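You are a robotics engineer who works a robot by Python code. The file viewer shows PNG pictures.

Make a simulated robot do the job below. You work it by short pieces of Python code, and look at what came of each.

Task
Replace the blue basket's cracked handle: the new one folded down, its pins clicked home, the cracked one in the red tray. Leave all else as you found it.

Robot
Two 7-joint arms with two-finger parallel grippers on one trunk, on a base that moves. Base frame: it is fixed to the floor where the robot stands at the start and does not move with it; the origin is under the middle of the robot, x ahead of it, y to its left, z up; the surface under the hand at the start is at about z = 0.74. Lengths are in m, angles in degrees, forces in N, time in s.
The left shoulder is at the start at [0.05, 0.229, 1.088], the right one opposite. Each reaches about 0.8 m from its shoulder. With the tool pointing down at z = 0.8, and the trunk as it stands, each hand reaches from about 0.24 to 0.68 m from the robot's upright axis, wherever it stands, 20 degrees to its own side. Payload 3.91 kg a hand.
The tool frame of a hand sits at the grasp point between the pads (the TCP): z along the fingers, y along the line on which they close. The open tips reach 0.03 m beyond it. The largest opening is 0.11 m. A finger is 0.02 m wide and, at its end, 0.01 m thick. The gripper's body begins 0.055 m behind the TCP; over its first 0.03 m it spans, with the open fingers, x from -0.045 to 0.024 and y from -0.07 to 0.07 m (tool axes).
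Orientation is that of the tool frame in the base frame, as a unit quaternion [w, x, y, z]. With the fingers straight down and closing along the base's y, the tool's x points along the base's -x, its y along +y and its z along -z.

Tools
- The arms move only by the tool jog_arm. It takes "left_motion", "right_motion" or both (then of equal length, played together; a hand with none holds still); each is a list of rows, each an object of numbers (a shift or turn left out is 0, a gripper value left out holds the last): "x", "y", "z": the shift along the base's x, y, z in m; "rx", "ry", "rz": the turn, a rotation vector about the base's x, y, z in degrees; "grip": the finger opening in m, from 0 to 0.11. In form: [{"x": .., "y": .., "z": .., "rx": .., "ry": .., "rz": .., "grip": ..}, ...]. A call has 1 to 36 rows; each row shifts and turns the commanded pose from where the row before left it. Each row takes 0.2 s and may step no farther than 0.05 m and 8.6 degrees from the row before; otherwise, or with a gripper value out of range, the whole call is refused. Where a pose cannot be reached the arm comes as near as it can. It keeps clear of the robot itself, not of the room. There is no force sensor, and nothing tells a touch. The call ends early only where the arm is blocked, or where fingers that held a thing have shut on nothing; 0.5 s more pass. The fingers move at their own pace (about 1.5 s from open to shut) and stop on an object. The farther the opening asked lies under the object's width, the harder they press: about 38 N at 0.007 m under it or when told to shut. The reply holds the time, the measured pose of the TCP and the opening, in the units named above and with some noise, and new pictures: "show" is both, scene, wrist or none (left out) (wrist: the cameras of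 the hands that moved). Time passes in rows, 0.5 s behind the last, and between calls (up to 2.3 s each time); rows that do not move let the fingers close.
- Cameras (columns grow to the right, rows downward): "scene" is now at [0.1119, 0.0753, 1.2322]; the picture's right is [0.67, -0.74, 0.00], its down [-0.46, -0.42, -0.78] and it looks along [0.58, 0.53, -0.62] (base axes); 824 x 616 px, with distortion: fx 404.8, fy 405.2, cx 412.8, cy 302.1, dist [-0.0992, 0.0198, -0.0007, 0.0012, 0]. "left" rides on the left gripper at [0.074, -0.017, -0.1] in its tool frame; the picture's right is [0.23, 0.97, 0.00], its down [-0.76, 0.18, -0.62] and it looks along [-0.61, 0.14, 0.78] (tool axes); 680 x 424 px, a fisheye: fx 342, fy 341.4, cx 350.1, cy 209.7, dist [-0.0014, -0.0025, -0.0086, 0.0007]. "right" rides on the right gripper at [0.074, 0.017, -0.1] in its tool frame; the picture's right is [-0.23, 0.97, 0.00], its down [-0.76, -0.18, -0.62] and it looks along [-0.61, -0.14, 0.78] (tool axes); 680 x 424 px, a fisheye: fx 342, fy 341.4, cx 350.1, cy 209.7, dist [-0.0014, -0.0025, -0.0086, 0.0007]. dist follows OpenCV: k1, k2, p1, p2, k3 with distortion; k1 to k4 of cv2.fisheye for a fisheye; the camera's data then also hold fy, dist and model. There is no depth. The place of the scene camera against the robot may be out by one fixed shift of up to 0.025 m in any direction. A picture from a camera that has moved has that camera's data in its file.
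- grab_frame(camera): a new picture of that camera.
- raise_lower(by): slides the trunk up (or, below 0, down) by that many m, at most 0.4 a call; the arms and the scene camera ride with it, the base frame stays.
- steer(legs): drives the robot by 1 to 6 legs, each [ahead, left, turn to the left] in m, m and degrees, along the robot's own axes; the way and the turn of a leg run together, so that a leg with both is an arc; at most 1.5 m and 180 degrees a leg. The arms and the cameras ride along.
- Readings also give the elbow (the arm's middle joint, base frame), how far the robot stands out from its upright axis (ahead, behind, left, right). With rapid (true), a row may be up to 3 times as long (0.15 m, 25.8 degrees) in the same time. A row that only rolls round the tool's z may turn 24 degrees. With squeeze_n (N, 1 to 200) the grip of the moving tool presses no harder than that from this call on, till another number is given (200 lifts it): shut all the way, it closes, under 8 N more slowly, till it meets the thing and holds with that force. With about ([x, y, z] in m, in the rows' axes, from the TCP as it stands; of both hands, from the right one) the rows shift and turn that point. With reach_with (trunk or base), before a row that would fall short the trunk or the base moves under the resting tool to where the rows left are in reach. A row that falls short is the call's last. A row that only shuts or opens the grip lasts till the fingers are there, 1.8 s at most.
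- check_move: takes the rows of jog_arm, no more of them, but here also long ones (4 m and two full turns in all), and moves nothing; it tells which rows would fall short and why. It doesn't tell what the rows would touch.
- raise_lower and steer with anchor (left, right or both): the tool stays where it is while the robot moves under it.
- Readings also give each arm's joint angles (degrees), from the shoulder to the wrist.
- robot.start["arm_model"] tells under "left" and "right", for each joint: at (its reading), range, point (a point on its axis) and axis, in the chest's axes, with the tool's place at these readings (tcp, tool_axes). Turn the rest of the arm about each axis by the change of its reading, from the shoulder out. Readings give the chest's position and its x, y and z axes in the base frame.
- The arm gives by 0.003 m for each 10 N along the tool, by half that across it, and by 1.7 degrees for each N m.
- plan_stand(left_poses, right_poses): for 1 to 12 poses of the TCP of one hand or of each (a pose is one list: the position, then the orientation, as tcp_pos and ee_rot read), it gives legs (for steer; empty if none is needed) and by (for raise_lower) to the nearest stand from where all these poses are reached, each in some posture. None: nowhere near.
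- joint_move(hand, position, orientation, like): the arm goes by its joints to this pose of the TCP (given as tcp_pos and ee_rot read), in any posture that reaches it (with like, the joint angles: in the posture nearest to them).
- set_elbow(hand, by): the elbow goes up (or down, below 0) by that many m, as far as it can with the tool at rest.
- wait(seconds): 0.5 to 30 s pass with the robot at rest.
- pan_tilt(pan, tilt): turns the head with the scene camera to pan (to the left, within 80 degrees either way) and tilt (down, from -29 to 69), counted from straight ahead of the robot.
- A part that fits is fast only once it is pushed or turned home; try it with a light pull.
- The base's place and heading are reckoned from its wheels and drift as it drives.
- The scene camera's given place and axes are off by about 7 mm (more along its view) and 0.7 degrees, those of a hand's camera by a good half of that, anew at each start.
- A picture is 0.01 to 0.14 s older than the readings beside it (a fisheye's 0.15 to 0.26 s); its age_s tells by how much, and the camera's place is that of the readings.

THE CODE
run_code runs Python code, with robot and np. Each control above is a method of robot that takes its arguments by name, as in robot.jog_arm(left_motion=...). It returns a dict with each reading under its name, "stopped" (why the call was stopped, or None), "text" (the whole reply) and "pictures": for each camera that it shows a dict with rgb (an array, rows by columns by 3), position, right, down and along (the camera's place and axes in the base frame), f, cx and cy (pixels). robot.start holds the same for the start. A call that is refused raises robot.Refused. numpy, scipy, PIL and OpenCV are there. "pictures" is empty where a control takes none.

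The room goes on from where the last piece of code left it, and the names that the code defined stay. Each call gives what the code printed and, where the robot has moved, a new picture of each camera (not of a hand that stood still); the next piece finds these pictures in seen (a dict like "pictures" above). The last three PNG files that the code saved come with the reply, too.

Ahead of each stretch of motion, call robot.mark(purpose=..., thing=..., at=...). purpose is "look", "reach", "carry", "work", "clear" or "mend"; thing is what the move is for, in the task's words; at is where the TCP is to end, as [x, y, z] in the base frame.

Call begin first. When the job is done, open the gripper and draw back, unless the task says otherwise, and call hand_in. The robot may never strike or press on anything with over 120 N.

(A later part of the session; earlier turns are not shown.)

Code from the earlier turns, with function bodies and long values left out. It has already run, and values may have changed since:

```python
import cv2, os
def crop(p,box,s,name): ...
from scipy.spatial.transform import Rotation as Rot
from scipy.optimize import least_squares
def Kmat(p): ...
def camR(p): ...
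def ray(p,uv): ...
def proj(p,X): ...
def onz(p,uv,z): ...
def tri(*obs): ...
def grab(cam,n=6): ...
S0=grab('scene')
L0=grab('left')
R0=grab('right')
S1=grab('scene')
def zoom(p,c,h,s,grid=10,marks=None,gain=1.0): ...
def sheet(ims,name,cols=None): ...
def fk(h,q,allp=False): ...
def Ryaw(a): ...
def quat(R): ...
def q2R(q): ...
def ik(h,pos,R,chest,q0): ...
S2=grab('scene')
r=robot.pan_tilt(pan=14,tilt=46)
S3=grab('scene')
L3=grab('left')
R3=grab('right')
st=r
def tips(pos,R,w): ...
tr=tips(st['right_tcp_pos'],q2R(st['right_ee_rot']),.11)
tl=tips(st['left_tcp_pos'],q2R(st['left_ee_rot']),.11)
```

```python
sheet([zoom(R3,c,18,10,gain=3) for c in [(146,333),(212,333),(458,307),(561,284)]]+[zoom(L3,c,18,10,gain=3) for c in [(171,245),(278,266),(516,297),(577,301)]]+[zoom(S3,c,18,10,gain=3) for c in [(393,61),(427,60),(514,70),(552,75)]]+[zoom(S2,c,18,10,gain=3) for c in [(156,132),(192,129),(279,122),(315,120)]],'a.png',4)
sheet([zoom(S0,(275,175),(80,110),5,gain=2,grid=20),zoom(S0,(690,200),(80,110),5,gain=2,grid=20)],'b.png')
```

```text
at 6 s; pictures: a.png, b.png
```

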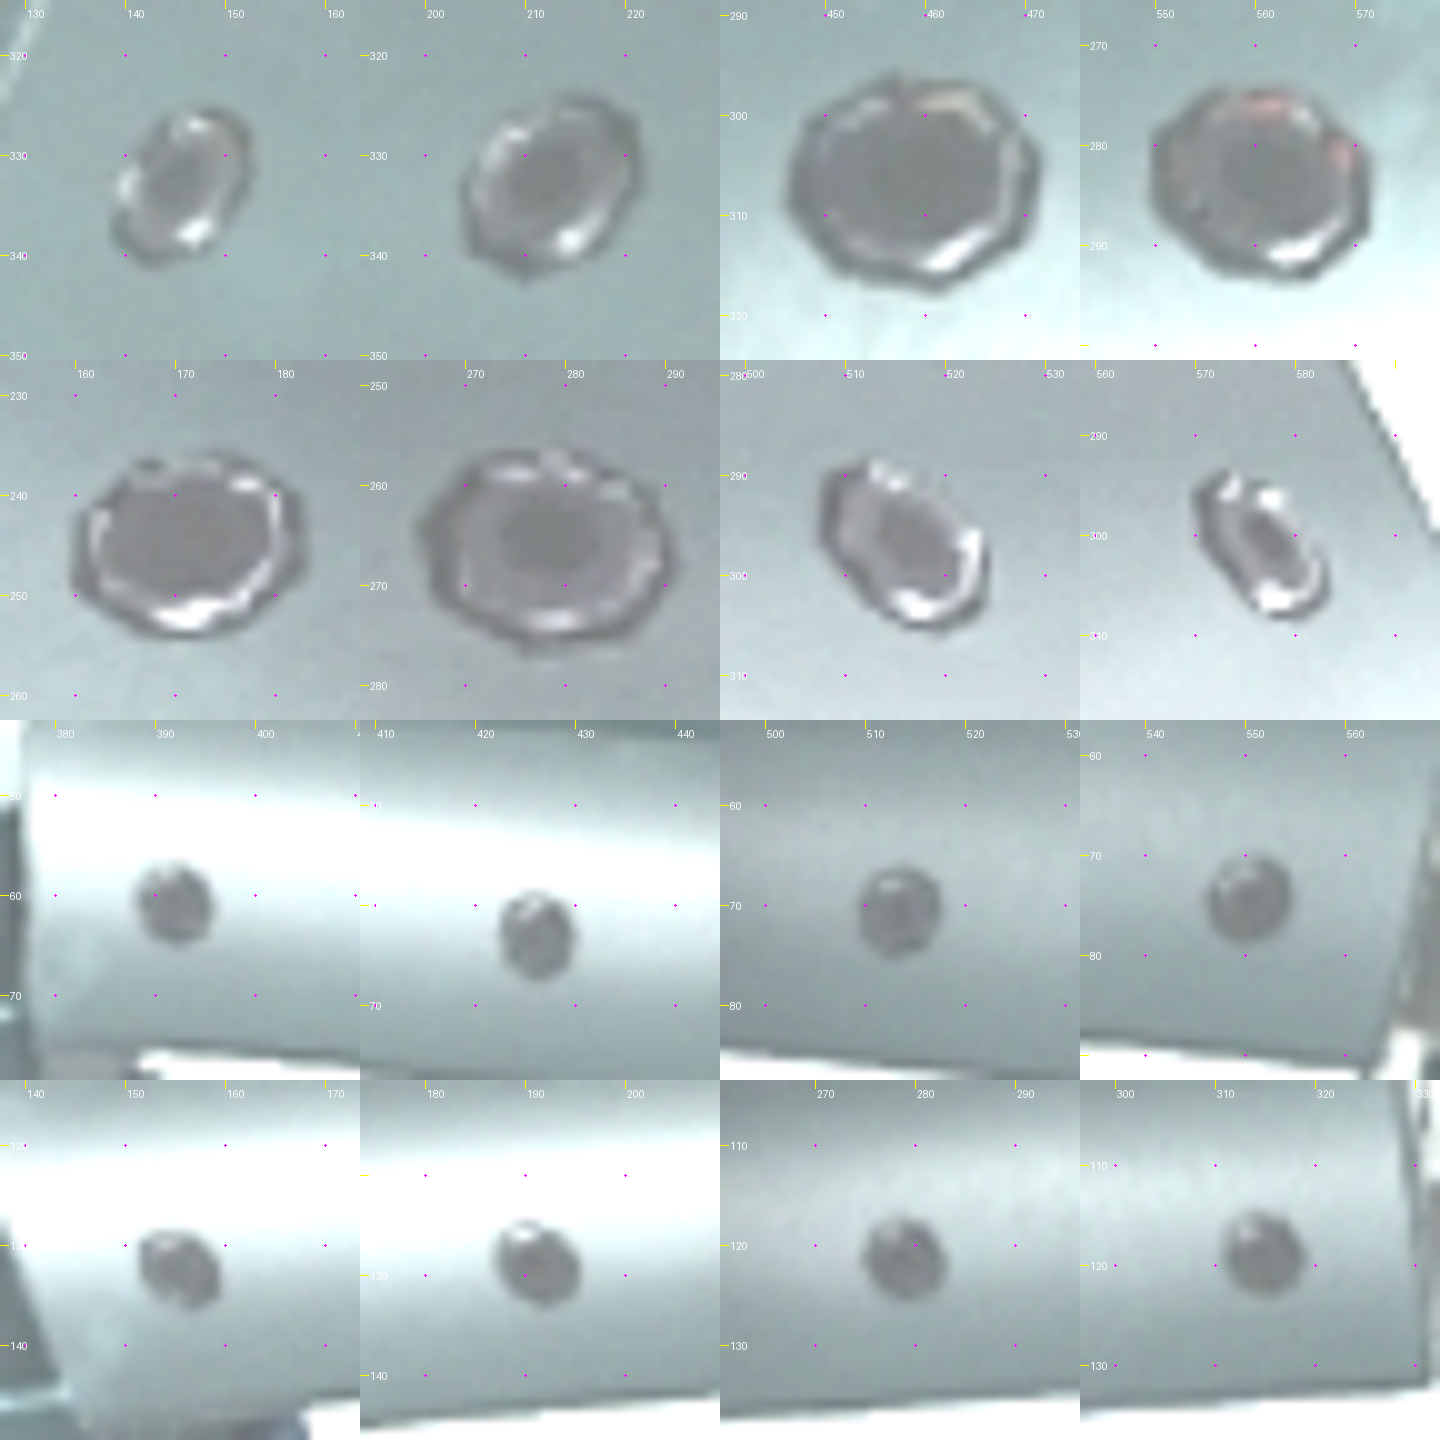

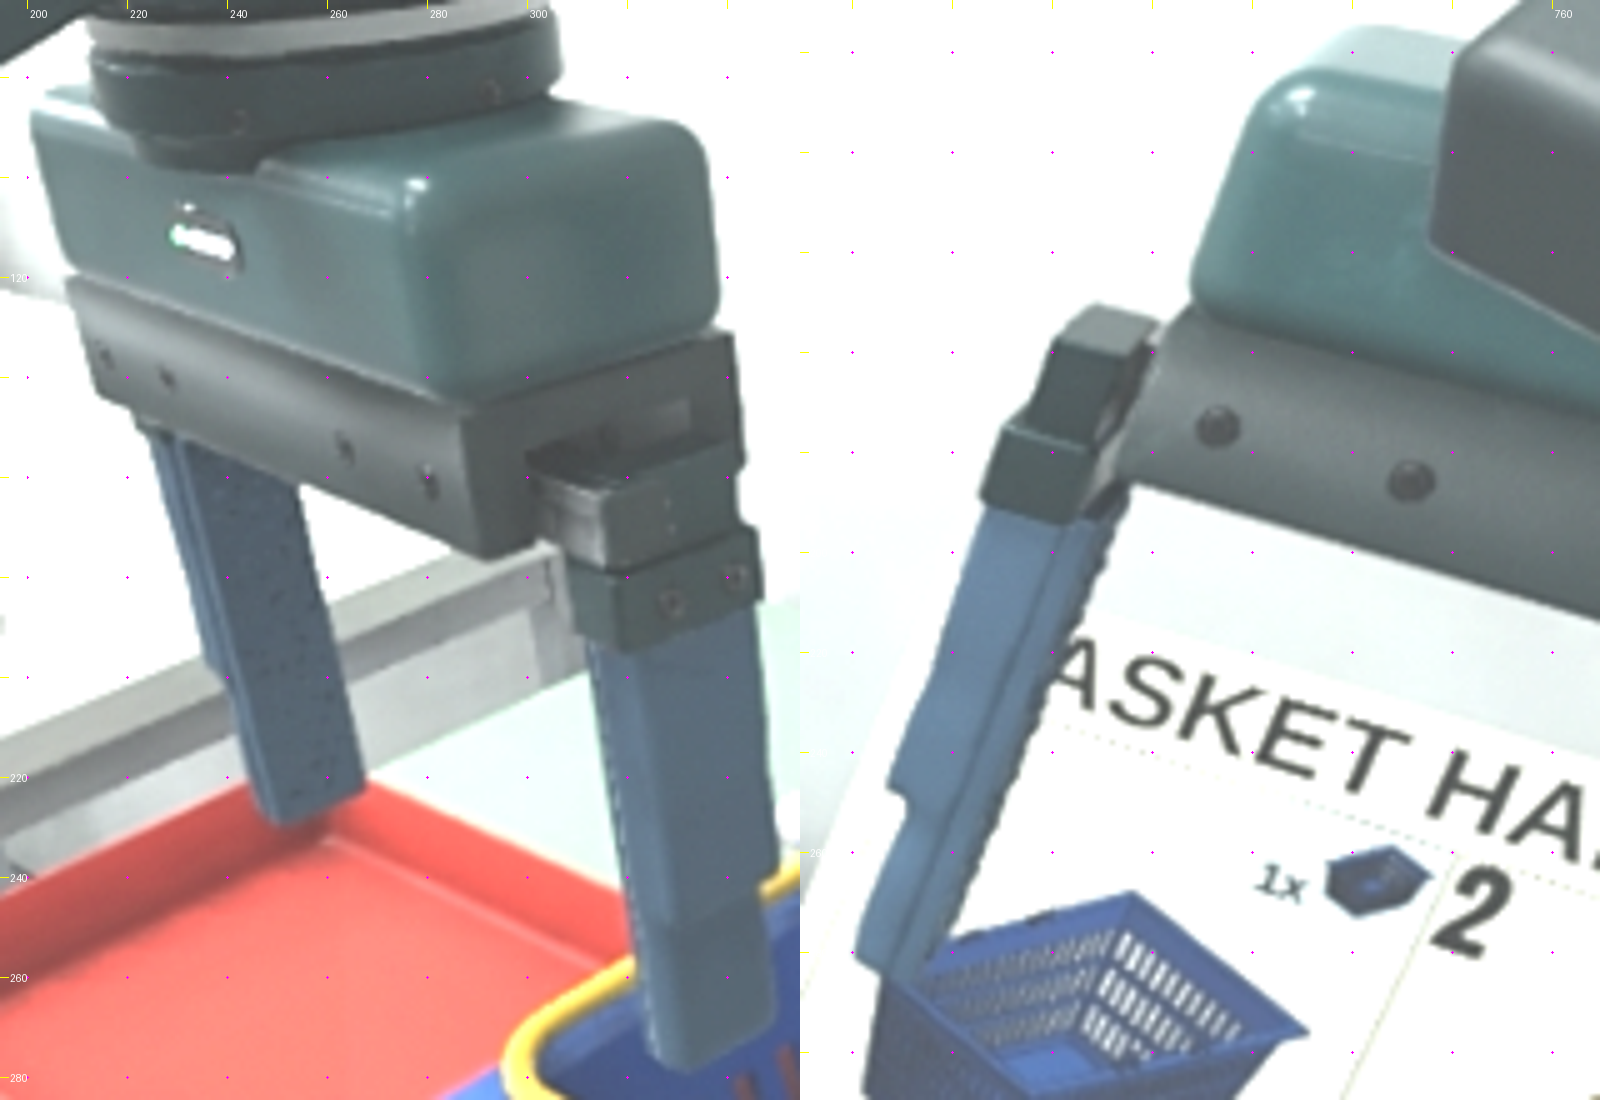

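```python
for p in (L0,L3,R0,R3,S1,S2,S3): print(p['position'],p['right'],p['down'],p['along'])
for s,l,r_ in ((robot.start,L0,R0),(st,L3,R3)):
    for h,p in (('left',l),('right',r_)):
        R=q2R(s[h+'_ee_rot']); f=fk(h,s[h+'_joint angles'])
        print(h,R.T@(p['position']-s[h+'_tcp_pos']),(R.T@camR(p)).T.round(4).tolist(), np.array(s[h+'_tcp_pos'])-f[0], p['position']-f[0])
print(st['left_tcp_pos'],st['left_ee_rot'],st['left_joint angles'])
print(robot.grab_frame(camera='left')['pictures']['left']['position'])
```

```text
[0.2054 0.3414 1.1846] [-0.2288  0.9734  0.0011] [0.7613 0.1783 0.6235] [ 0.6067  0.1435 -0.7818]
[0.2051 0.6223 1.1846] [-0.2276  0.9738  0.0004] [0.7615 0.1777 0.6233] [ 0.6069  0.1421 -0.782 ]
[0.3397 0.0709 1.1945] [ 0.2258  0.9742 -0.0019] [ 0.7625 -0.1755  0.6227] [ 0.6063 -0.142  -0.7825]
[0.3405 0.3504 1.1946] [ 0.2266  0.974  -0.0008] [ 0.761  -0.1766  0.6243] [ 0.6079 -0.142  -0.7813]
[ 0.1365 -0.0152  1.2258] [-0.1403 -0.9901  0.    ] [-0.662   0.0938 -0.7436] [ 0.7362 -0.1043 -0.6686]
[0.1365 0.2646 1.2258] [-0.1409 -0.99   -0.0004] [-0.662   0.0945 -0.7435] [ 0.7362 -0.1045 -0.6687]
[0.1299 0.3054 1.2185] [ 0.2405 -0.9706  0.    ] [-0.6975 -0.1728 -0.6954] [ 0.675   0.1673 -0.7186]
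left [ 0.0734 -0.0142 -0.0996] [[0.2288, 0.9734, -0.0011], [-0.7613, 0.1783, -0.6235], [-0.6067, 0.1435, 0.7818]] [ 0.001  -0.0014  1.089 ] [-0.0724 -0.0156  1.1886]
right [ 0.0738  0.0182 -0.1015] [[-0.2258, 0.9742, -0.0], [-0.7625, -0.1767, -0.6223], [-0.6063, -0.1404, 0.7828]] [ 0.0005 -0.0002  1.0878] [-0.0733  0.0182  1.1893]
left [ 0.0729 -0.015  -0.0993] [[0.2276, 0.9738, -0.0004], [-0.7615, 0.1777, -0.6233], [-0.6069, 0.1421, 0.782]] [0.0002 0.2803 1.0893] [-0.0727  0.2653  1.1886]
right [ 0.0737  0.0173 -0.1008] [[-0.2266, 0.974, -0.0011], [-0.761, -0.1778, -0.6239], [-0.6079, -0.1404, 0.7816]] [0.0012 0.2802 1.0886] [-0.0725  0.2977  1.1894]
[0.278, 0.6373, 1.0853] [0.0, 0.0, 1.0, 0.0] [19.4, 114.3, 7.9, 124.3, 125.3, -98.7, 34.5]
[0.2051 0.6223 1.1846]
at 6 s; pictures: none, as the robot has not moved
```

```python
def orth(M): u,_,v=np.linalg.svd(M); return u@v
NOM={'left':(np.array([.0735,-.0165,-.1003]),orth(np.array([[.2272,.9738,0],[-.7616,.1777,-.6232],[-.607,.1416,.782]]).T)),
     'right':(np.array([.0735,.0165,-.1003]),orth(np.array([[-.2272,.9738,0],[-.7616,-.1777,-.6232],[-.607,-.1416,.782]]).T))}
def toolpose(h,p,s):
    Rc=orth(camR(p))@NOM[h][1].T; Rr=q2R(s[h+'_ee_rot']); R=orth(Rc+Rr)
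    return (p['position']-R@NOM[h][0]+np.array(s[h+'_tcp_pos']))/2,R
PAR={}  # name -> [value, prior mean, sigma]
def par(n,v,s):
    v=np.atleast_1d(np.array(v,float)); PAR[n]=[v.copy(),v.copy(),np.ones(len(v))*s]
def rv(v): return cv2.Rodrigues(np.array(v,float))[0]
def Rz(a): c,s=np.cos(a),np.sin(a); return np.array([[c,-s,0],[s,c,0],[0,0,1.]])
PIC={}
def addpic(n,cam,p,s=None,pre=False):
    PIC[n]=dict(cam=cam,p=p,pre=pre,s=s)
    if cam!='scene':
        PIC[n]['tool']=toolpose(cam,p,s); par('n_'+n,np.zeros(6),np.array([.0005]*3+[.001]*3))
for h in('left','right'): par('m_'+h,np.zeros(6),np.array([.004]*3+[.008]*3))
par('m_scene',np.zeros(6),np.array([.007,.007,.012]+[.012]*3)); par('sh_scene',np.zeros(3),.012); par('drift',np.zeros(3),np.array([.005,.005,.008]))
def pre(V,t,R):
    D=Rz(V['drift'][2]); return D@t+np.r_[V['drift'][:2],0],D@R
def tool(V,n):
    e=PIC[n]; t,R=e['tool']; k=V['n_'+n]; t=t+k[:3]; R=rv(k[3:])@R
    return pre(V,t,R) if e['pre'] else (t,R)
def wcam(V,h,t,R,p):
    m=V['m_'+h]; Rc=R@rv(m[3:])@NOM[h][1]; q=dict(p); q.update(position=t+R@(NOM[h][0]+m[:3]),right=Rc[:,0],down=Rc[:,1],along=Rc[:,2]); return q
def cam(V,n):
    e=PIC[n]; p=e['p']
    if e['cam']!='scene': return wcam(V,e['cam'],*tool(V,n),p)
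    m=V['m_scene']; R=orth(camR(p)); t=p['position']+R@m[:3]+V['sh_scene']; R=R@rv(m[3:])
    if e['pre']: t,R=pre(V,t,R)
    q=dict(p); q.update(position=t,right=R[:,0],down=R[:,1],along=R[:,2]); return q
addpic('S0','scene',S0,pre=True);addpic('S1','scene',S1,pre=True);addpic('S2','scene',S2);addpic('S3','scene',S3)
addpic('L0','left',L0,robot.start,True);addpic('R0','right',R0,robot.start,True);addpic('L3','left',L3,st);addpic('R3','right',R3,st)
par('B0',[.497,.378,.914,.09],1)
for n,v in dict(We=.135,Wh=.156,Wf=.164,Wt=.123,D=.115,A=.17,Wr=.143,hr=.012,Bb=.13,Wb=.11,H=.185).items(): par(n,v,1)
par('ck1',[.325,.355,.93],1);par('ck2',[.332,.348,.93],1);par('NH',[.347,-.114,.74,.09],1)
par('scr',[.02,.05,.025,-.063],.02);par('padw',.0098,.0005);par('tipz',.03,.0005)
def Bp(V,b,u,v,w): B=V[b]; return B[:3]+Rz(B[3])@np.array([u,v,w],float)
def F(kind,side,far=0,b='B0'):
    def f(V):
        g=lambda n:V[n][0]
        if kind=='rim': return Bp(V,b,(g('D')+g('A')) if far else -g('A'),side*g('Wr'),-g('hr'))
        if kind=='bot': return Bp(V,b,-g('Bb'),side*g('Wb'),-g('H'))
        if kind=='neye': return Bp(V,'NH',0,side*g('We'),0)
        return Bp(V,b,far*g('D'),side*g(dict(eye='We',head='Wh',face='Wf',tip='Wt')[kind]),0)
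    return f
def Pt(n): return lambda V:V[n]
def Tip(n,sx,sy,w=.11):
    def f(V): t,R=tool(V,n); return t+R@np.array([sx*V['padw'][0],sy*w/2,V['tipz'][0]])
    return f
def Scr(n,i):
    def f(V): t,R=tool(V,n); s=V['scr']; return t+R@np.array([s[0],[-s[1],-s[2],s[2],s[1]][i],s[3]])
    return f
OBS=[]
def ob(n,f,uv,s=.7): OBS.append((n,f,np.array(uv,float),s))
for n,l in dict(R3=[(245.7,206),(230,173.7),(476.8,163.5),(475,124.7)],L3=[(241.5,144.5),(243.7,106.5),(467.5,190.5),(483,158)]).items():
    for (sx,sy),uv in zip([(-1,-1),(1,-1),(-1,1),(1,1)],l): ob(n,Tip(n,sx,sy),uv)
for i,uv in enumerate([(145.3,332.4),(212.2,332.2),(458.7,306),(560.4,283.2)]): ob('R3',Scr('R3',i),uv)
for i,uv in enumerate([(171,244.3),(278.3,265.3),(516.1,296.7),(577,300.6)]): ob('L3',Scr('L3',i),uv)
for i,uv in enumerate([(550.4,74.3),(513.5,70.7),(426.2,63.1),(392,60.9)]): ob('S3',Scr('R3',i),uv)
for i,uv in enumerate([(314.8,119),(279,121.3),(191.2,129),(155.4,132.4)]): ob('S2',Scr('R3',i),uv)
for i,uv in enumerate([(280.3,161),(263.7,154),(228,140),(215.6,135.7)]): ob('S0',Scr('L0',i),uv)
ob('S0',Scr('R0',3),(693.2,174.8));ob('S0',Scr('R0',2),(731.8,185.7))
ob('S0',Tip('L0',-1,1),(268,222.5),1);ob('S0',Tip('L0',1,1),(252,230),1);ob('S3',Tip('R3',1,1),(388,186.7),1);ob('S3',Tip('R3',1,-1),(534.5,206.3),1)
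for n,k,s,fa,uv in [('S0','face',-1,0,(547.8,308.3)),('S1','face',-1,0,(178.3,306.5)),('R0','face',-1,0,(525.3,141)),
 ('S0','head',-1,0,(543.5,306.3)),('S1','head',-1,0,(173,307.4)),('R0','head',-1,0,(531,140)),('S3','head',-1,0,(584,270.8)),('S2','head',-1,0,(423.5,282)),
 ('S0','eye',-1,0,(528,298.5)),('S1','eye',-1,0,(152.5,309)),('R0','eye',-1,0,(552,137)),('S3','eye',-1,0,(567.2,267.7)),('S2','eye',-1,0,(407.7,284)),('R3','eye',-1,0,(248.7,191.3)),
 ('S3','head',1,0,(312.7,243.3)),('S2','head',1,0,(146.3,325.2)),('R3','head',1,0,(552.3,112.7)),('S3','eye',1,0,(327.3,243.7)),('S2','eye',1,0,(162.6,321.7)),('R3','eye',1,0,(537.3,117.2)),
 ('S3','tip',1,0,(336.7,245)),('S0','tip',1,0,(369,235)),('R3','tip',1,0,(525.5,118.5)),('S2','tip',1,0,(173.8,320.2)),('R3','tip',-1,0,(260,187)),('S3','tip',-1,0,(556.5,267.5)),('S2','tip',-1,0,(398.5,286.2)),
 ('S3','head',1,1,(339.2,192.5)),('S2','head',1,1,(167.3,263.6)),('S3','eye',1,1,(351.6,193)),('S2','eye',1,1,(181,261.6)),('S3','tip',1,1,(360,194)),('S2','tip',1,1,(190.5,260.2)),('S0','tip',1,1,(413.5,208)),
 ('S3','head',-1,1,(571,213)),('S2','head',-1,1,(402.2,231.3)),('S0','head',-1,1,(575,265)),('R3','head',-1,1,(282,269.5)),('S3','eye',-1,1,(556.7,211.5)),('S2','eye',-1,1,(389.2,232.3)),('S0','eye',-1,1,(561.5,260)),('R3','eye',-1,1,(294.6,266.6)),
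 ('S3','tip',-1,1,(547.6,211)),('S2','tip',-1,1,(381.2,234)),('R3','tip',-1,1,(305,264.8)),('S0','tip',-1,1,(553.5,256.7)),
 ('S0','rim',1,0,(280.6,286)),('L0','rim',1,0,(479,148)),('S3','rim',1,0,(273.2,357.5)),('S2','rim',1,0,(124.2,461.7)),
 ('S0','rim',-1,0,(467.5,391.5)),('L0','rim',-1,0,(166.5,110.8)),('S1','rim',-1,0,(133,437)),('S3','rim',-1,0,(590.8,398.3)),('S2','rim',-1,0,(455.2,400.3)),('R3','rim',-1,0,(171,43.3)),
 ('S0','rim',-1,1,(598.7,226)),('S1','rim',-1,1,(202.8,202.3)),
 ('S0','bot',-1,0,(448.8,444)),('S1','bot',-1,0,(183.8,487)),('L0','bot',-1,0,(255,88)),('S3','bot',-1,0,(509,440.3)),('S3','bot',1,0,(349.3,418.3)),('L3','bot',1,0,(206.7,70.5)),('L0','bot',1,0,(402.3,106.7)),('S0','bot',1,0,(342,375.3)),
 ('S0','neye',1,0,(587.5,583.3)),('S1','neye',1,0,(361.8,497.5)),('L0','neye',1,0,(118.7,49)),('S3','neye',1,0,(694.5,506.5)),('S2','neye',1,0,(582.6,461.3)),('R3','neye',1,0,(130.7,61.2)),
 ('R0','neye',-1,0,(143.2,68.4)),('S1','neye',-1,0,(565,449.3)),('L0','neye',-1,0,(19.5,62.8)),('S2','neye',-1,0,(741.5,414.8)),('R3','neye',-1,0,(46.7,126.3))]: ob(n,F(k,s,fa),uv)
for n,a,b in [('S0',(355.3,316),(364,313.3)),('L0',(331,136),(321,143.7)),('S3',(417.5,363.2),(427.5,356)),('S2',(279.2,420.7),(287.7,410.5)),('L3',(53.5,97.7),(49,105))]:
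    ob(n,Pt('ck1'),a);ob(n,Pt('ck2'),b)
def solve(show=(),thr=1.5):
    global V,SD
    names=list(PAR); idx=np.cumsum([0]+[len(PAR[n][0]) for n in names])
    x0=np.concatenate([PAR[n][0] for n in names]);mu=np.concatenate([PAR[n][1] for n in names]);sg=np.concatenate([PAR[n][2] for n in names])
    un=lambda x:{n:x[idx[i]:idx[i+1]] for i,n in enumerate(names)}
    by={}
    for o in OBS: by.setdefault(o[0],[]).append(o)
    def res(x):
        W=un(x); out=[]
        for n,l in by.items():
            out.append(((proj(cam(W,n),[o[1](W) for o in l]).reshape(-1,2)-np.array([o[2] for o in l]))/np.array([o[3] for o in l])[:,None]).ravel())
        return np.concatenate(out+[(x-mu)/sg])
    s=least_squares(res,x0,x_scale=np.minimum(sg,.01),max_nfev=15)
    V=un(s.x); SD=un(np.sqrt(np.diag(np.linalg.inv(s.jac.T@s.jac))))
    for n in names: PAR[n][0]=V[n].copy()
    E=[]
    for o in OBS:
        e=proj(cam(V,o[0]),o[1](V))-o[2];E.append(e)
        if np.abs(e).max()>thr: print('res',o[0],o[2],e.round(1))
    print('rms',np.sqrt(np.mean(np.square(E))))
    for n in (show or names): print(n,V[n],SD[n])
solve()
```

```text
res R0 [531. 140.] [1.7 0.2]
res S1 [152.5 309. ] [2.4 0.4]
res R0 [552. 137.] [-2.1 -0.7]
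res S1 [202.8 202.3] [-1.   1.5]
rms 0.4977065888105597
m_left [-0.0041 -0.0062 -0.0024  0.0013 -0.0068  0.0005] [0.0003 0.0002 0.0006 0.0013 0.0019 0.0016]
m_right [ 0.0018  0.0007  0.003   0.0044  0.0019 -0.0034] [0.0003 0.0002 0.0006 0.001  0.0022 0.0017]
m_scene [ 0.0007 -0.0034 -0.0085 -0.0091  0.0103  0.0054] [0.0007 0.0025 0.0022 0.0013 0.0015 0.0012]
sh_scene [ 0.0122  0.0036 -0.0013] [0.0008 0.0008 0.0033]
drift [0.0005 0.001  0.0012] [0.0006 0.0008 0.0012]
n_L0 [-0.0001 -0.0001 -0.0001 -0.0001  0.0001 -0.0002] [0.0004 0.0005 0.0004 0.0009 0.0009 0.0009]
n_R0 [ 0.0003  0.0001  0.0002  0.0003 -0.0003  0.    ] [0.0004 0.0004 0.0004 0.0009 0.001  0.0009]
n_L3 [ 0.0003 -0.0002  0.0003 -0.0005 -0.0002  0.0003] [0.0004 0.0005 0.0005 0.0009 0.001  0.001 ]
n_R3 [-0.0006  0.0002 -0.0004  0.0005  0.0002  0.    ] [0.0004 0.0004 0.0003 0.0008 0.0009 0.0009]
B0 [0.478  0.3512 0.9415 0.0826] [0.0008 0.0005 0.0009 0.0017]
We [0.1317] [0.0004]
Wh [0.1499] [0.0004]
Wf [0.1568] [0.0006]
Wt [0.1207] [0.0004]
D [0.1084] [0.0005]
A [0.1503] [0.0005]
Wr [0.1396] [0.0004]
hr [0.0118] [0.0005]
Bb [0.1057] [0.0007]
Wb [0.103] [0.0004]
H [0.2007] [0.0012]
ck1 [0.3311 0.3479 0.9445] [0.0007 0.0005 0.0011]
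ck2 [0.3383 0.3412 0.9471] [0.0008 0.0005 0.0011]
NH [ 0.3494 -0.1121  0.7489  0.0771] [0.0012 0.0014 0.0016 0.0029]
scr [ 0.0225  0.0457  0.0251 -0.0626] [0.0003 0.0002 0.0001 0.0006]
padw [0.0096] [0.0001]
tipz [0.03] [0.0005]
at 6 s; pictures: none, as the robot has not moved
```

```python
CMD={'left':np.array([0.2782,0.6377,1.085,0.]),'right':np.array([0.4136,0.3334,1.0939,0.])}
def bpt(u,v,w,b='B0'): return Bp(V,b,u,v,w)
def byaw(b='B0'): return np.degrees(V[b][3])
def longrows(h,wps):
    c=CMD[h].copy(); rows=[]
    for w in wps:
        d=np.array(w)-c; rows.append(dict(x=d[0],y=d[1],z=d[2],rz=d[3])); c=np.array(w,float)
    return [{k:float(v) for k,v in r.items()} for r in rows]
yl=byaw()-90; yr=byaw()+90
Lw=[[*bpt(0,.1525,.07),yl],[*bpt(0,.1525,.024),yl],[*bpt(0,.19,.024),yl],[.45,.74,.9,yl],[.45,.74,.77,yl],[.45,.6,1.02,yl],[*bpt(0,.109,.06),yl],[*bpt(0,.109,0),yl],[*bpt(0,.109,.06),yl],[*bpt(-.142,0,.06),yl],[*bpt(-.142,0,.024),yl],[.335,.75,1.0,yl],[.335,.75,.78,yl]]
Rw=[[*bpt(0,-.109,.07),yr],[*bpt(0,-.109,0),yr],[*bpt(0,-.19,.024),yr],[.43,.1,.77,yr],[.45,0,.85,5],[.49,-.1,.77,yl],[.42,0,1.02,yl],[.38,.2,1.02,5],[*bpt(-.142,0,.06),yr],[*bpt(-.142,0,.024),yr]]
print(robot.check_move(left_motion=longrows('left',Lw))['text'])
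print(robot.check_move(right_motion=longrows('right',Rw))['text'])
```

```text
left hand would fall short: row 10, 11, 12 (row 10: the arm would meet the other arm; short by 0.144 m and 0.0 degrees; another posture of the arm reaches the last pose; with reach_with the robot looks for a place from which the rows are in reach)
every row is in reach
at 6 s; pictures: scene
```

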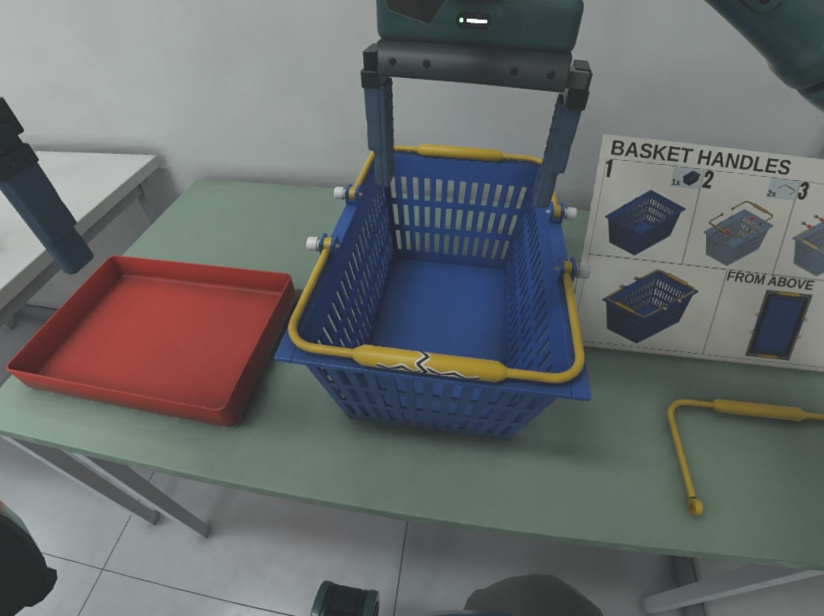

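```python
from scipy.interpolate import PchipInterpolator
GR={'left':.11,'right':.11}; LOG=[]
def curve(h,wps,step,rstep):
    P=np.array([CMD[h]]+[np.array(w,float) for w in wps])
    d=np.maximum(np.linalg.norm(np.diff(P[:,:3],axis=0),axis=1)/step,np.abs(np.diff(P[:,3]))/rstep)+1e-6
    s=np.r_[0,np.cumsum(d)]; Q=PchipInterpolator(s,P)(np.linspace(0,s[-1],400))
    d=np.maximum(np.linalg.norm(np.diff(Q[:,:3],axis=0),axis=1)/step,np.abs(np.diff(Q[:,3]))/rstep)+1e-9
    return Q,np.r_[0,np.cumsum(d)]
def plan(left=None,right=None,gl=None,gr=None,step=.035,rstep=8.3,n=None):
    T={h:(w,g) for h,w,g in(('left',left,gl),('right',right,gr)) if w is not None or g is not None}
    C={h:curve(h,w if w is not None else [CMD[h]],step,rstep) for h,(w,g) in T.items()}
    L=max(c[1][-1] for c in C.values())
    if n is None: n=1 if L<=.6 else int(np.ceil(L))+1
    wts=np.ones(n)
    if n>2: wts[0]=wts[-1]=.5
    fr=np.r_[0,np.cumsum(wts)]/wts.sum(); out={};ends={}
    for h,(w,g) in T.items():
        Q,s=C[h]; P=np.array([np.interp(fr*s[-1],s,Q[:,k]) for k in range(4)]).T; rows=[]
        for i,d in enumerate(np.diff(P,axis=0)):
            row={k:float(v) for k,v in zip(('x','y','z','rz'),d) if abs(v)>1e-7}
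            if g is not None and i==0: row['grip']=float(g)
            rows.append(row or {'x':0.0})
        out[h+'_motion']=rows; ends[h]=P[-1]
    return out,ends
def rep(r):
    print('t',r['time'],'stopped',r['stopped'],'chest',r['chest position'])
    for h in('left','right'):
        R=q2R(r[h+'_ee_rot']); e=np.degrees(Rot.from_matrix(R@Ryaw(CMD[h][3]).T).as_rotvec())
        print(h,'cmd',CMD[h],'err mm',((np.array(r[h+'_tcp_pos'])-CMD[h][:3])*1000).round(1),'fk',((fk(h,r[h+'_joint angles'])[0]+CH(r)-CMD[h][:3])*1000).round(1),'deg',e.round(1),'w',r[h+'_gripper_width'],r[h+'_joint angles'])
def CH(r): return np.array([0,.2805,1.089-0.308-r['trunk travel left (down, up)'][0]])
def go(left=None,right=None,gl=None,gr=None,step=.035,rstep=8.3,n=None,**kw):
    global st
    m,ends=plan(left,right,gl,gr,step,rstep,n)
    st=robot.jog_arm(**m,**kw)
    for h in ends: CMD[h]=ends[h]
    LOG.append(({h:CMD[h].copy() for h in CMD},st)); rep(st); return st
def snap(n,camn):
    p=grab(camn); addpic(n,camn,p,st); globals()[n]=p; return p
print(robot.check_move(**plan(left=[[*bpt(0,.1525,.07),yl]],right=[[*bpt(0,-.105,.07),yr]],gl=.04,gr=.04)[0])['text'])
robot.mark(purpose='reach',thing="cracked handle's left pin (right hand steadies the blue basket)",at=bpt(0,.1525,.024).tolist())
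go(left=[[*bpt(0,.1525,.07),yl]],right=[[*bpt(0,-.105,.07),yr]],gl=.04,gr=.04)
snap('L4','left');snap('R4','right');snap('S4','scene')
```

```text
every row is in reach
t 9.1 stopped None chest [-0.0014, 0.281, 1.0888]
left cmd [  0.4654   0.5031   1.0115 -85.2689] err mm [-1.3 -0.5 -1. ] fk [ 0.1 -0.2  0.2] deg [ 0.  -0.2 -0.1] w 0.0402 [-45.1, 141.3, 48.2, 98.1, 122.5, -77.2, -42.4]
right cmd [ 0.4866  0.2465  1.0115 94.7311] err mm [-0.6  0.4 -0.3] fk [-0.4  0.1  0.2] deg [ 0.2 -0.2 -0.1] w 0.0401 [99.0, 15.9, -82.1, 80.8, 97.0, -101.4, -28.4]
at 9 s; pictures: scene, right, left
```

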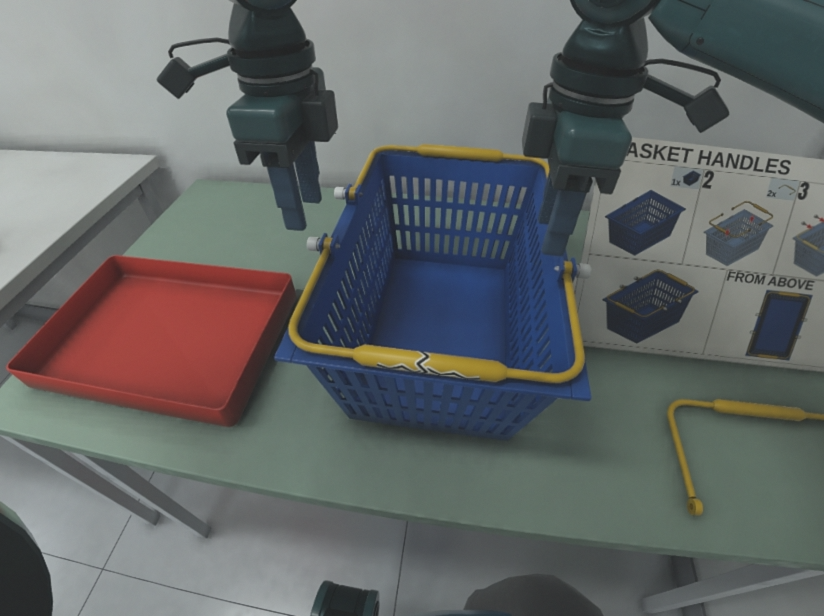

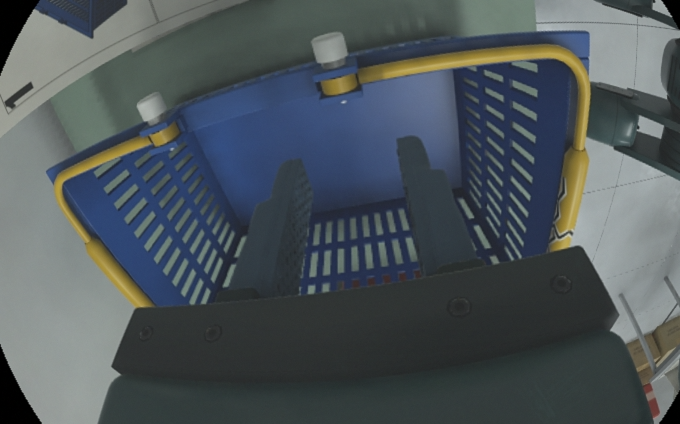

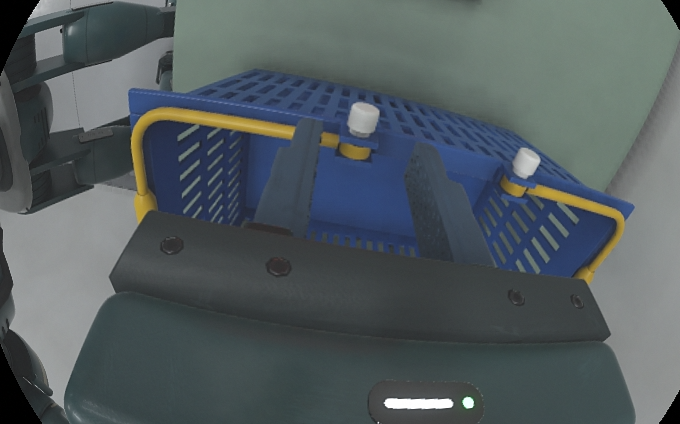

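```python
def fkpose(h,s):
    t,R=fk(h,s[h+'_joint angles']); return t+CH(s),orth(R)
def addpic(n,cam,p,s=None,pre=False):
    PIC[n]=dict(cam=cam,p=p,pre=pre,s=s)
    if cam!='scene':
        PIC[n]['tool']=fkpose(cam,s); par('n_'+n,np.zeros(6),np.array([.0003]*3+[.0008]*3))
for n in('L3','R3','L4','R4'): addpic(n,PIC[n]['cam'],PIC[n]['p'],PIC[n]['s'])
def circ(u,v,w,r,b='B0',k=24): return [bpt(u+r*np.cos(a),v,w+r*np.sin(a),b) for a in np.linspace(0,2*np.pi,k,endpoint=False)]
def g(n): return V[n][0]
def pinmodel(side,far=0,b='B0'):
    u=far*g('D'); return circ(u,side*g('Wf'),0,.008,b)+circ(u,side*(2*g('Wh')-g('Wf')),0,.008,b)+circ(u,side*(g('We')+.004),0,.008,b)+circ(u,side*(g('We')-.004),0,.008,b)+[bpt(u,side*g('Wt'),0,b),bpt(u,side*g('Wf'),0,b)]
def view(n,c,h,s,pts=None,gain=1.5,grid=10):
    C=cam(V,n); c=proj(C,c) if len(c)==3 else c
    return zoom(C,c,h,s,grid=grid,gain=gain,marks=None if pts is None else proj(C,pts))
sheet([view(n,bpt(f*g('D'),s*.14,0),40,10,pinmodel(s,f),1.3) for n,s in(('L4',1),('R4',-1)) for f in(0,1)],'a.png',2)
sheet([view(n,F('rim',s,f)(V),16,12,[F('rim',s,f)(V)]) for n,s in(('L4',1),('R4',-1)) for f in(0,1)]+[view('L4',F('bot',1)(V),16,12,[F('bot',1)(V)]),view('R4',V['ck1'],16,12,[V['ck1'],V['ck2']])],'b.png',3)
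```

```text
Traceback (most recent call last):
  File "code15", line 16, in <module>
    sheet([view(n,bpt(f*g('D'),s*.14,0),40,10,pinmodel(s,f),1.3) for n,s in(('L4',1),('R4',-1)) for f in(0,1)],'a.png',2)
           ~~~~^^^^^^^^^^^^^^^^^^^^^^^^^^^^^^^^^^^^^^^^^^^^^^^^^
  File "code15", line 14, in view
    C=cam(V,n); c=proj(C,c) if len(c)==3 else c
  File "code12", line 29, in cam
    if e['cam']!='scene': return wcam(V,e['cam'],*tool(V,n),p)
                                                  ~~~~^^^^^
  File "code12", line 23, in tool
    e=PIC[n]; t,R=e['tool']; k=V['n_'+n]; t=t+k[:3]; R=rv(k[3:])@R
                               ~^^^^^^^^
KeyError: 'n_L4'
at 9 s; pictures: none, as the robot has not moved
```

```python
def par(n,v,s):
    v=np.atleast_1d(np.array(v,float)); PAR[n]=[v.copy(),v.copy(),np.ones(len(v))*s]; V[n]=v.copy()
for n in PAR: V[n]=PAR[n][0].copy()
sheet([view(n,bpt(f*g('D'),s*.14,0),44,9,pinmodel(s,f),1.3) for n,s in(('L4',1),('R4',-1)) for f in(0,1)],'a.png',2)
sheet([view(n,F('rim',s,f)(V),16,12,[F('rim',s,f)(V)]) for n,s in(('L4',1),('R4',-1)) for f in(0,1)]+[view('L4',F('bot',1)(V),16,12,[F('bot',1)(V)]),view('R4',V['ck1'],16,12,[V['ck1'],V['ck2']])],'b.png',3)
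```

```text
at 9 s; pictures: a.png, b.png
```

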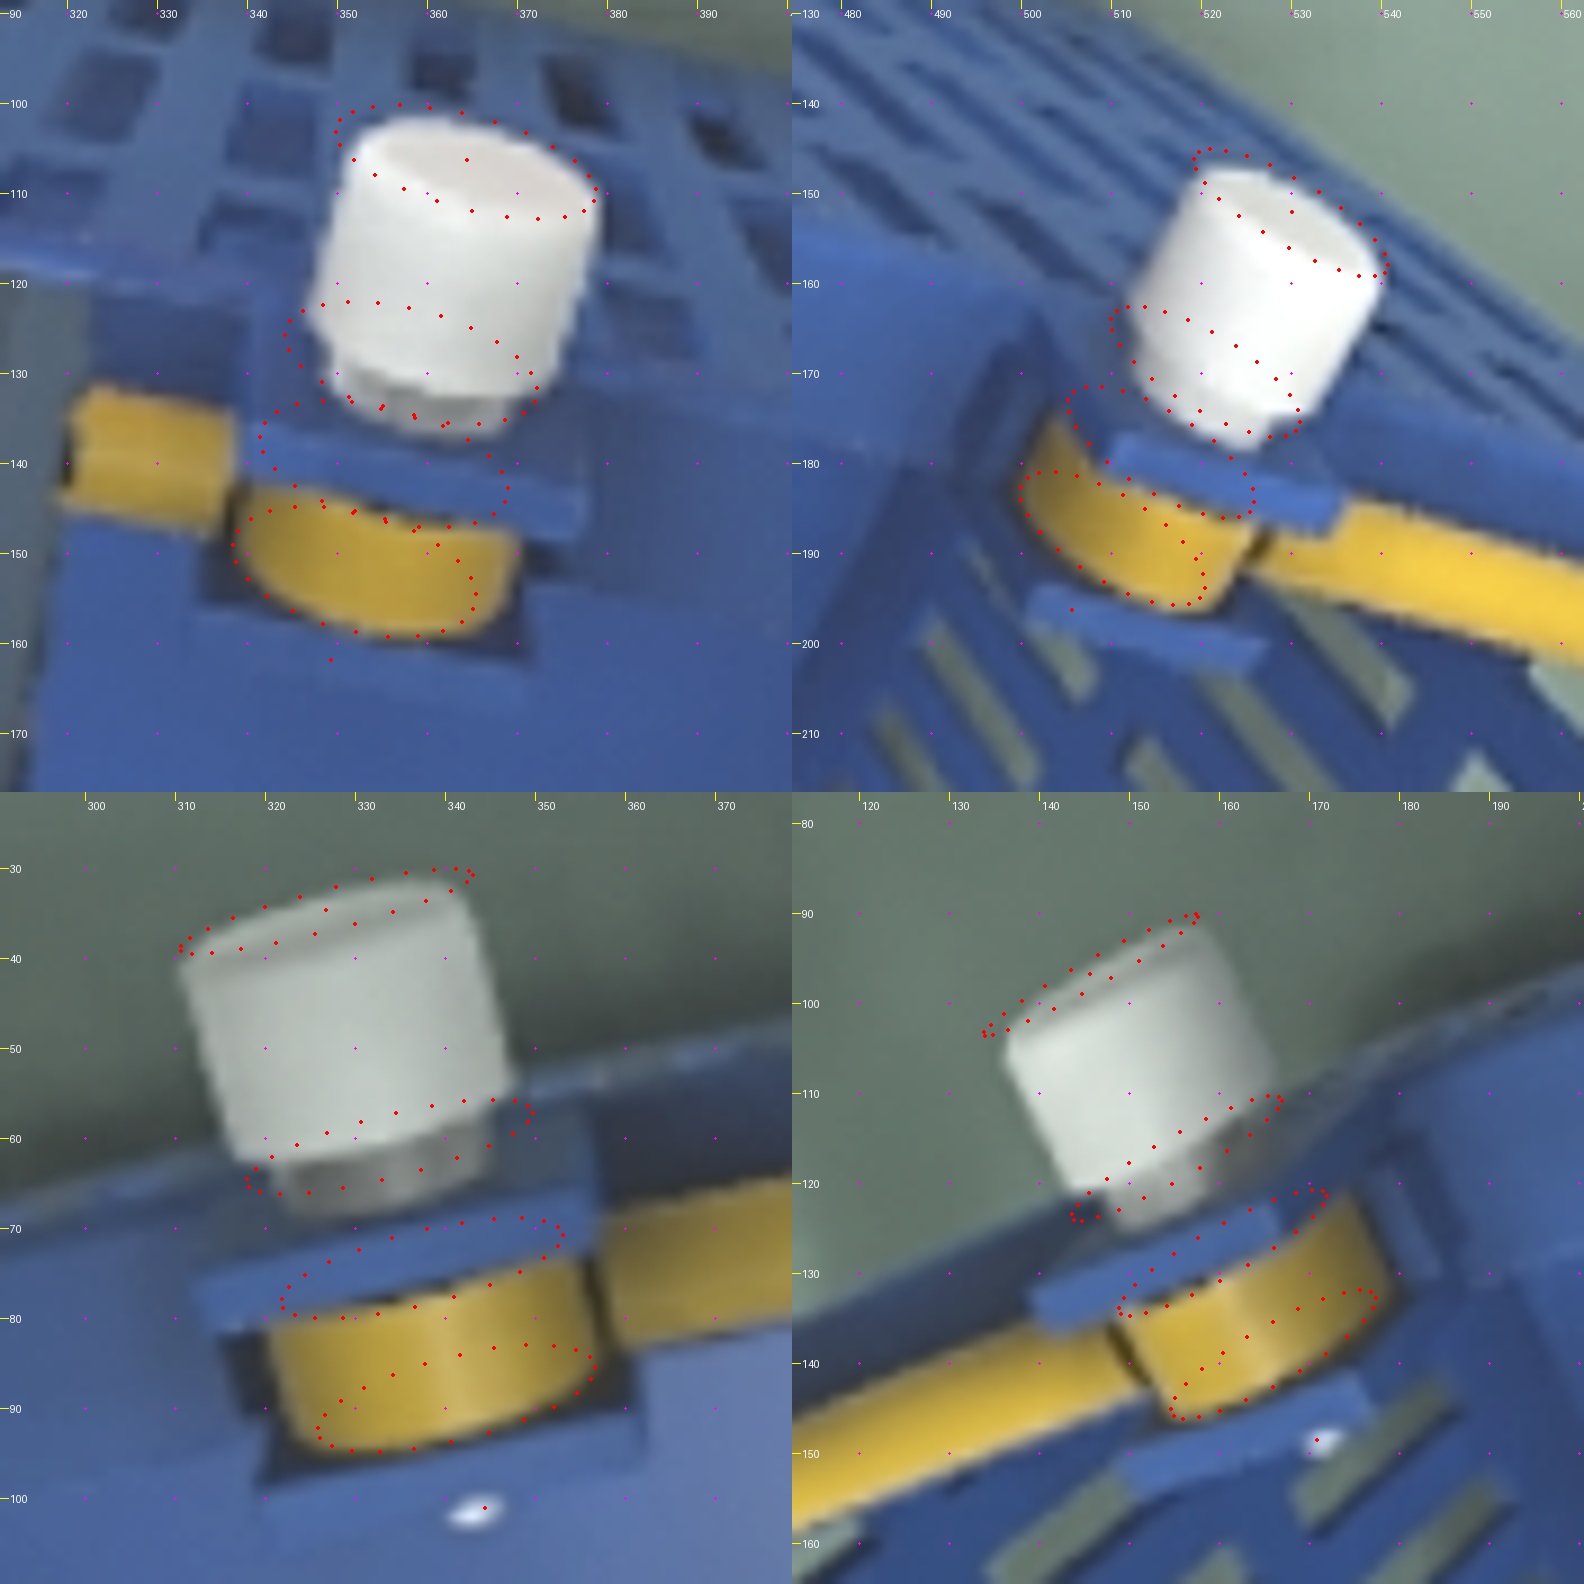

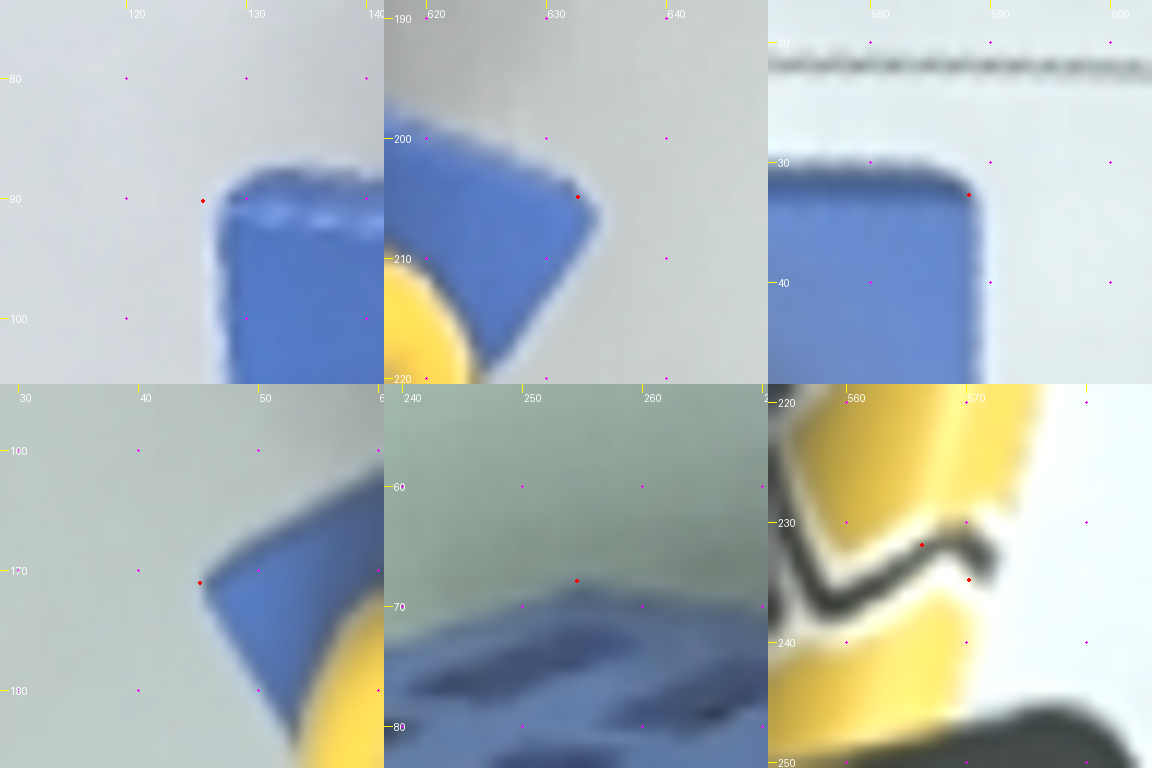

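```python
par('lug',[.0105,.0085,.1395,.1367,.1268,.124],np.array([.003,.001,.003,.003,.003,.003]))
def Lug(side,su,k,far=0,b='B0'): return lambda V:Bp(V,b,far*V['D'][0]+su*V['lug'][0],side*V['lug'][2+k],V['lug'][1])
for su,k,uv in [(-1,0,(339.5,135.2)),(1,0,(377.3,143.2)),(-1,1,(338.5,140.7)),(1,1,(376.3,148.8)),(-1,2,(333.8,155.6)),(1,2,(372,162.7))]: ob('L4',Lug(1,su,k),uv,.5)
for su,k,uv in [(-1,0,(510.8,176)),(1,0,(537,183.7)),(-1,1,(508.8,180.6)),(1,1,(534.7,188.4)),(-1,2,(502,193)),(1,2,(527.5,199.8)),(-1,3,(499.8,197.2)),(1,3,(525.2,204))]: ob('L4',Lug(1,su,k,1),uv,.6)
for su,k,uv in [(1,0,(311.5,75.8)),(-1,0,(356.5,65.3)),(1,1,(313.2,81.8)),(-1,1,(357.7,71.8)),(1,2,(318.5,99.3)),(-1,2,(362,89.7)),(1,3,(320.2,105.3)),(-1,3,(363.2,95.8))]: ob('R4',Lug(-1,su,k),uv,.5)
for su,k,uv in [(1,0,(138.3,132.5)),(-1,0,(165.3,121.2)),(1,1,(141,137.2)),(-1,1,(167.3,126)),(1,2,(148,151.2)),(-1,2,(175.3,141)),(1,3,(150.3,155.6))]: ob('R4',Lug(-1,su,k,1),uv,.6)
for n,k,s,fa,uv in [('L4','face',1,0,(365.2,107)),('L4','head',1,0,(363,117.3)),('L4','face',1,1,(529.8,153.2)),('L4','head',1,1,(525.8,162)),('R4','face',-1,0,(326.3,36.5)),('R4','head',-1,0,(329.4,47.7)),('R4','head',-1,1,(150.7,106)),('R4','tip',-1,0,(343.2,101.4)),('R4','tip',-1,1,(171.3,148.8)),
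  ('L4','rim',1,0,(127.5,91)),('L4','rim',1,1,(634.8,206.3)),('R4','rim',-1,0,(589.3,33)),('R4','rim',-1,1,(45.2,171.3)),('L4','bot',1,0,(254.8,68))]: ob(n,F(k,s,fa),uv,.6)
solve(['B0','We','Wh','Wf','Wt','D','A','Wr','hr','H','lug','NH','m_left','m_right','tipz','ck1','ck2'])
```

```text
res S1 [152.5 309. ] [2.7 0.4]
res R0 [552. 137.] [-2.2 -0.7]
rms 0.4859791040236898
B0 [0.4782 0.3512 0.9413 0.0828] [0.0002 0.0002 0.0006 0.0011]
We [0.1318] [0.0002]
Wh [0.1501] [0.0002]
Wf [0.1563] [0.0003]
Wt [0.1208] [0.0002]
D [0.1081] [0.0003]
A [0.1508] [0.0003]
Wr [0.1395] [0.0002]
hr [0.0113] [0.0003]
H [0.1999] [0.0009]
lug [0.0108 0.008  0.1404 0.1371 0.1274 0.1241] [0.0001 0.0003 0.0002 0.0002 0.0002 0.0003]
NH [ 0.3492 -0.112   0.7492  0.0774] [0.0008 0.0008 0.0012 0.0027]
m_left [-0.0041 -0.0061 -0.0023  0.0034 -0.0066  0.    ] [0.0003 0.0002 0.0006 0.001  0.0016 0.0012]
m_right [ 0.0019  0.0008  0.0031  0.005   0.001  -0.0027] [0.0003 0.0002 0.0006 0.0009 0.0016 0.0012]
tipz [0.03] [0.0005]
ck1 [0.3307 0.3478 0.9449] [0.0006 0.0004 0.001 ]
ck2 [0.3379 0.3411 0.9475] [0.0006 0.0004 0.001 ]
at 9 s; pictures: none, as the robot has not moved
```

```python
yl=byaw()-90; yr=byaw()+90
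go(left=[[*bpt(0,.153,.024),yl]],right=[[*bpt(0,-.109,.03),yr],[*bpt(0,-.111,.004),yr]],gl=.03,step=.02)
snap('L5','left')
go(gl=0)
snap('L6','left');snap('R6','right');snap('S6','scene')
def lugmodel(side,far=0,b='B0'): return [Lug(side,su,k,far,b)(V) for su in(-1,1) for k in range(4)]
sheet([view(n,bpt(0,s*.14,0),48,8,pinmodel(s)+lugmodel(s),1.3) for n,s in(('L5',1),('L6',1),('R6',-1))]+[view('S6',bpt(0,.14,0),32,12,None,1.3)],'a.png',2)
```

```text
t 10.5 stopped None chest [-0.0012, 0.2809, 1.0885]
left cmd [  0.4656   0.5037   0.9653 -85.2569] err mm [ 1.2  0.4 -2. ] fk [-0.1 -0.1  0.1] deg [ 0.1 -0.1 -0.1] w 0.0307 [-49.1, 141.1, 45.9, 100.6, 118.9, -71.2, -40.7]
right cmd [ 0.4874  0.2406  0.9453 94.7431] err mm [-1.2 -0.  -1. ] fk [-0.8  0.   0.7] deg [ 0.2 -0.2 -0.3] w 0.0401 [93.4, 18.2, -86.2, 84.7, 92.8, -95.0, -27.9]
t 11.3 stopped None chest [-0.0012, 0.2809, 1.0885]
left cmd [  0.4656   0.5037   0.9653 -85.2569] err mm [ 0.7 -0.8 -0. ] fk [0.2 0.1 1. ] deg [ 0.1 -0.1 -0.1] w 0.0138 [-49.0, 141.1, 45.9, 100.5, 119.0, -71.3, -40.7]
right cmd [ 0.4874  0.2406  0.9453 94.7431] err mm [-1.3  0.1 -0.7] fk [-0.8  0.   0.7] deg [ 0.2 -0.2 -0.1] w 0.0401 [93.4, 18.2, -86.2, 84.7, 92.8, -95.0, -27.9]
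at 11 s; pictures: scene, right, left, a.png
```

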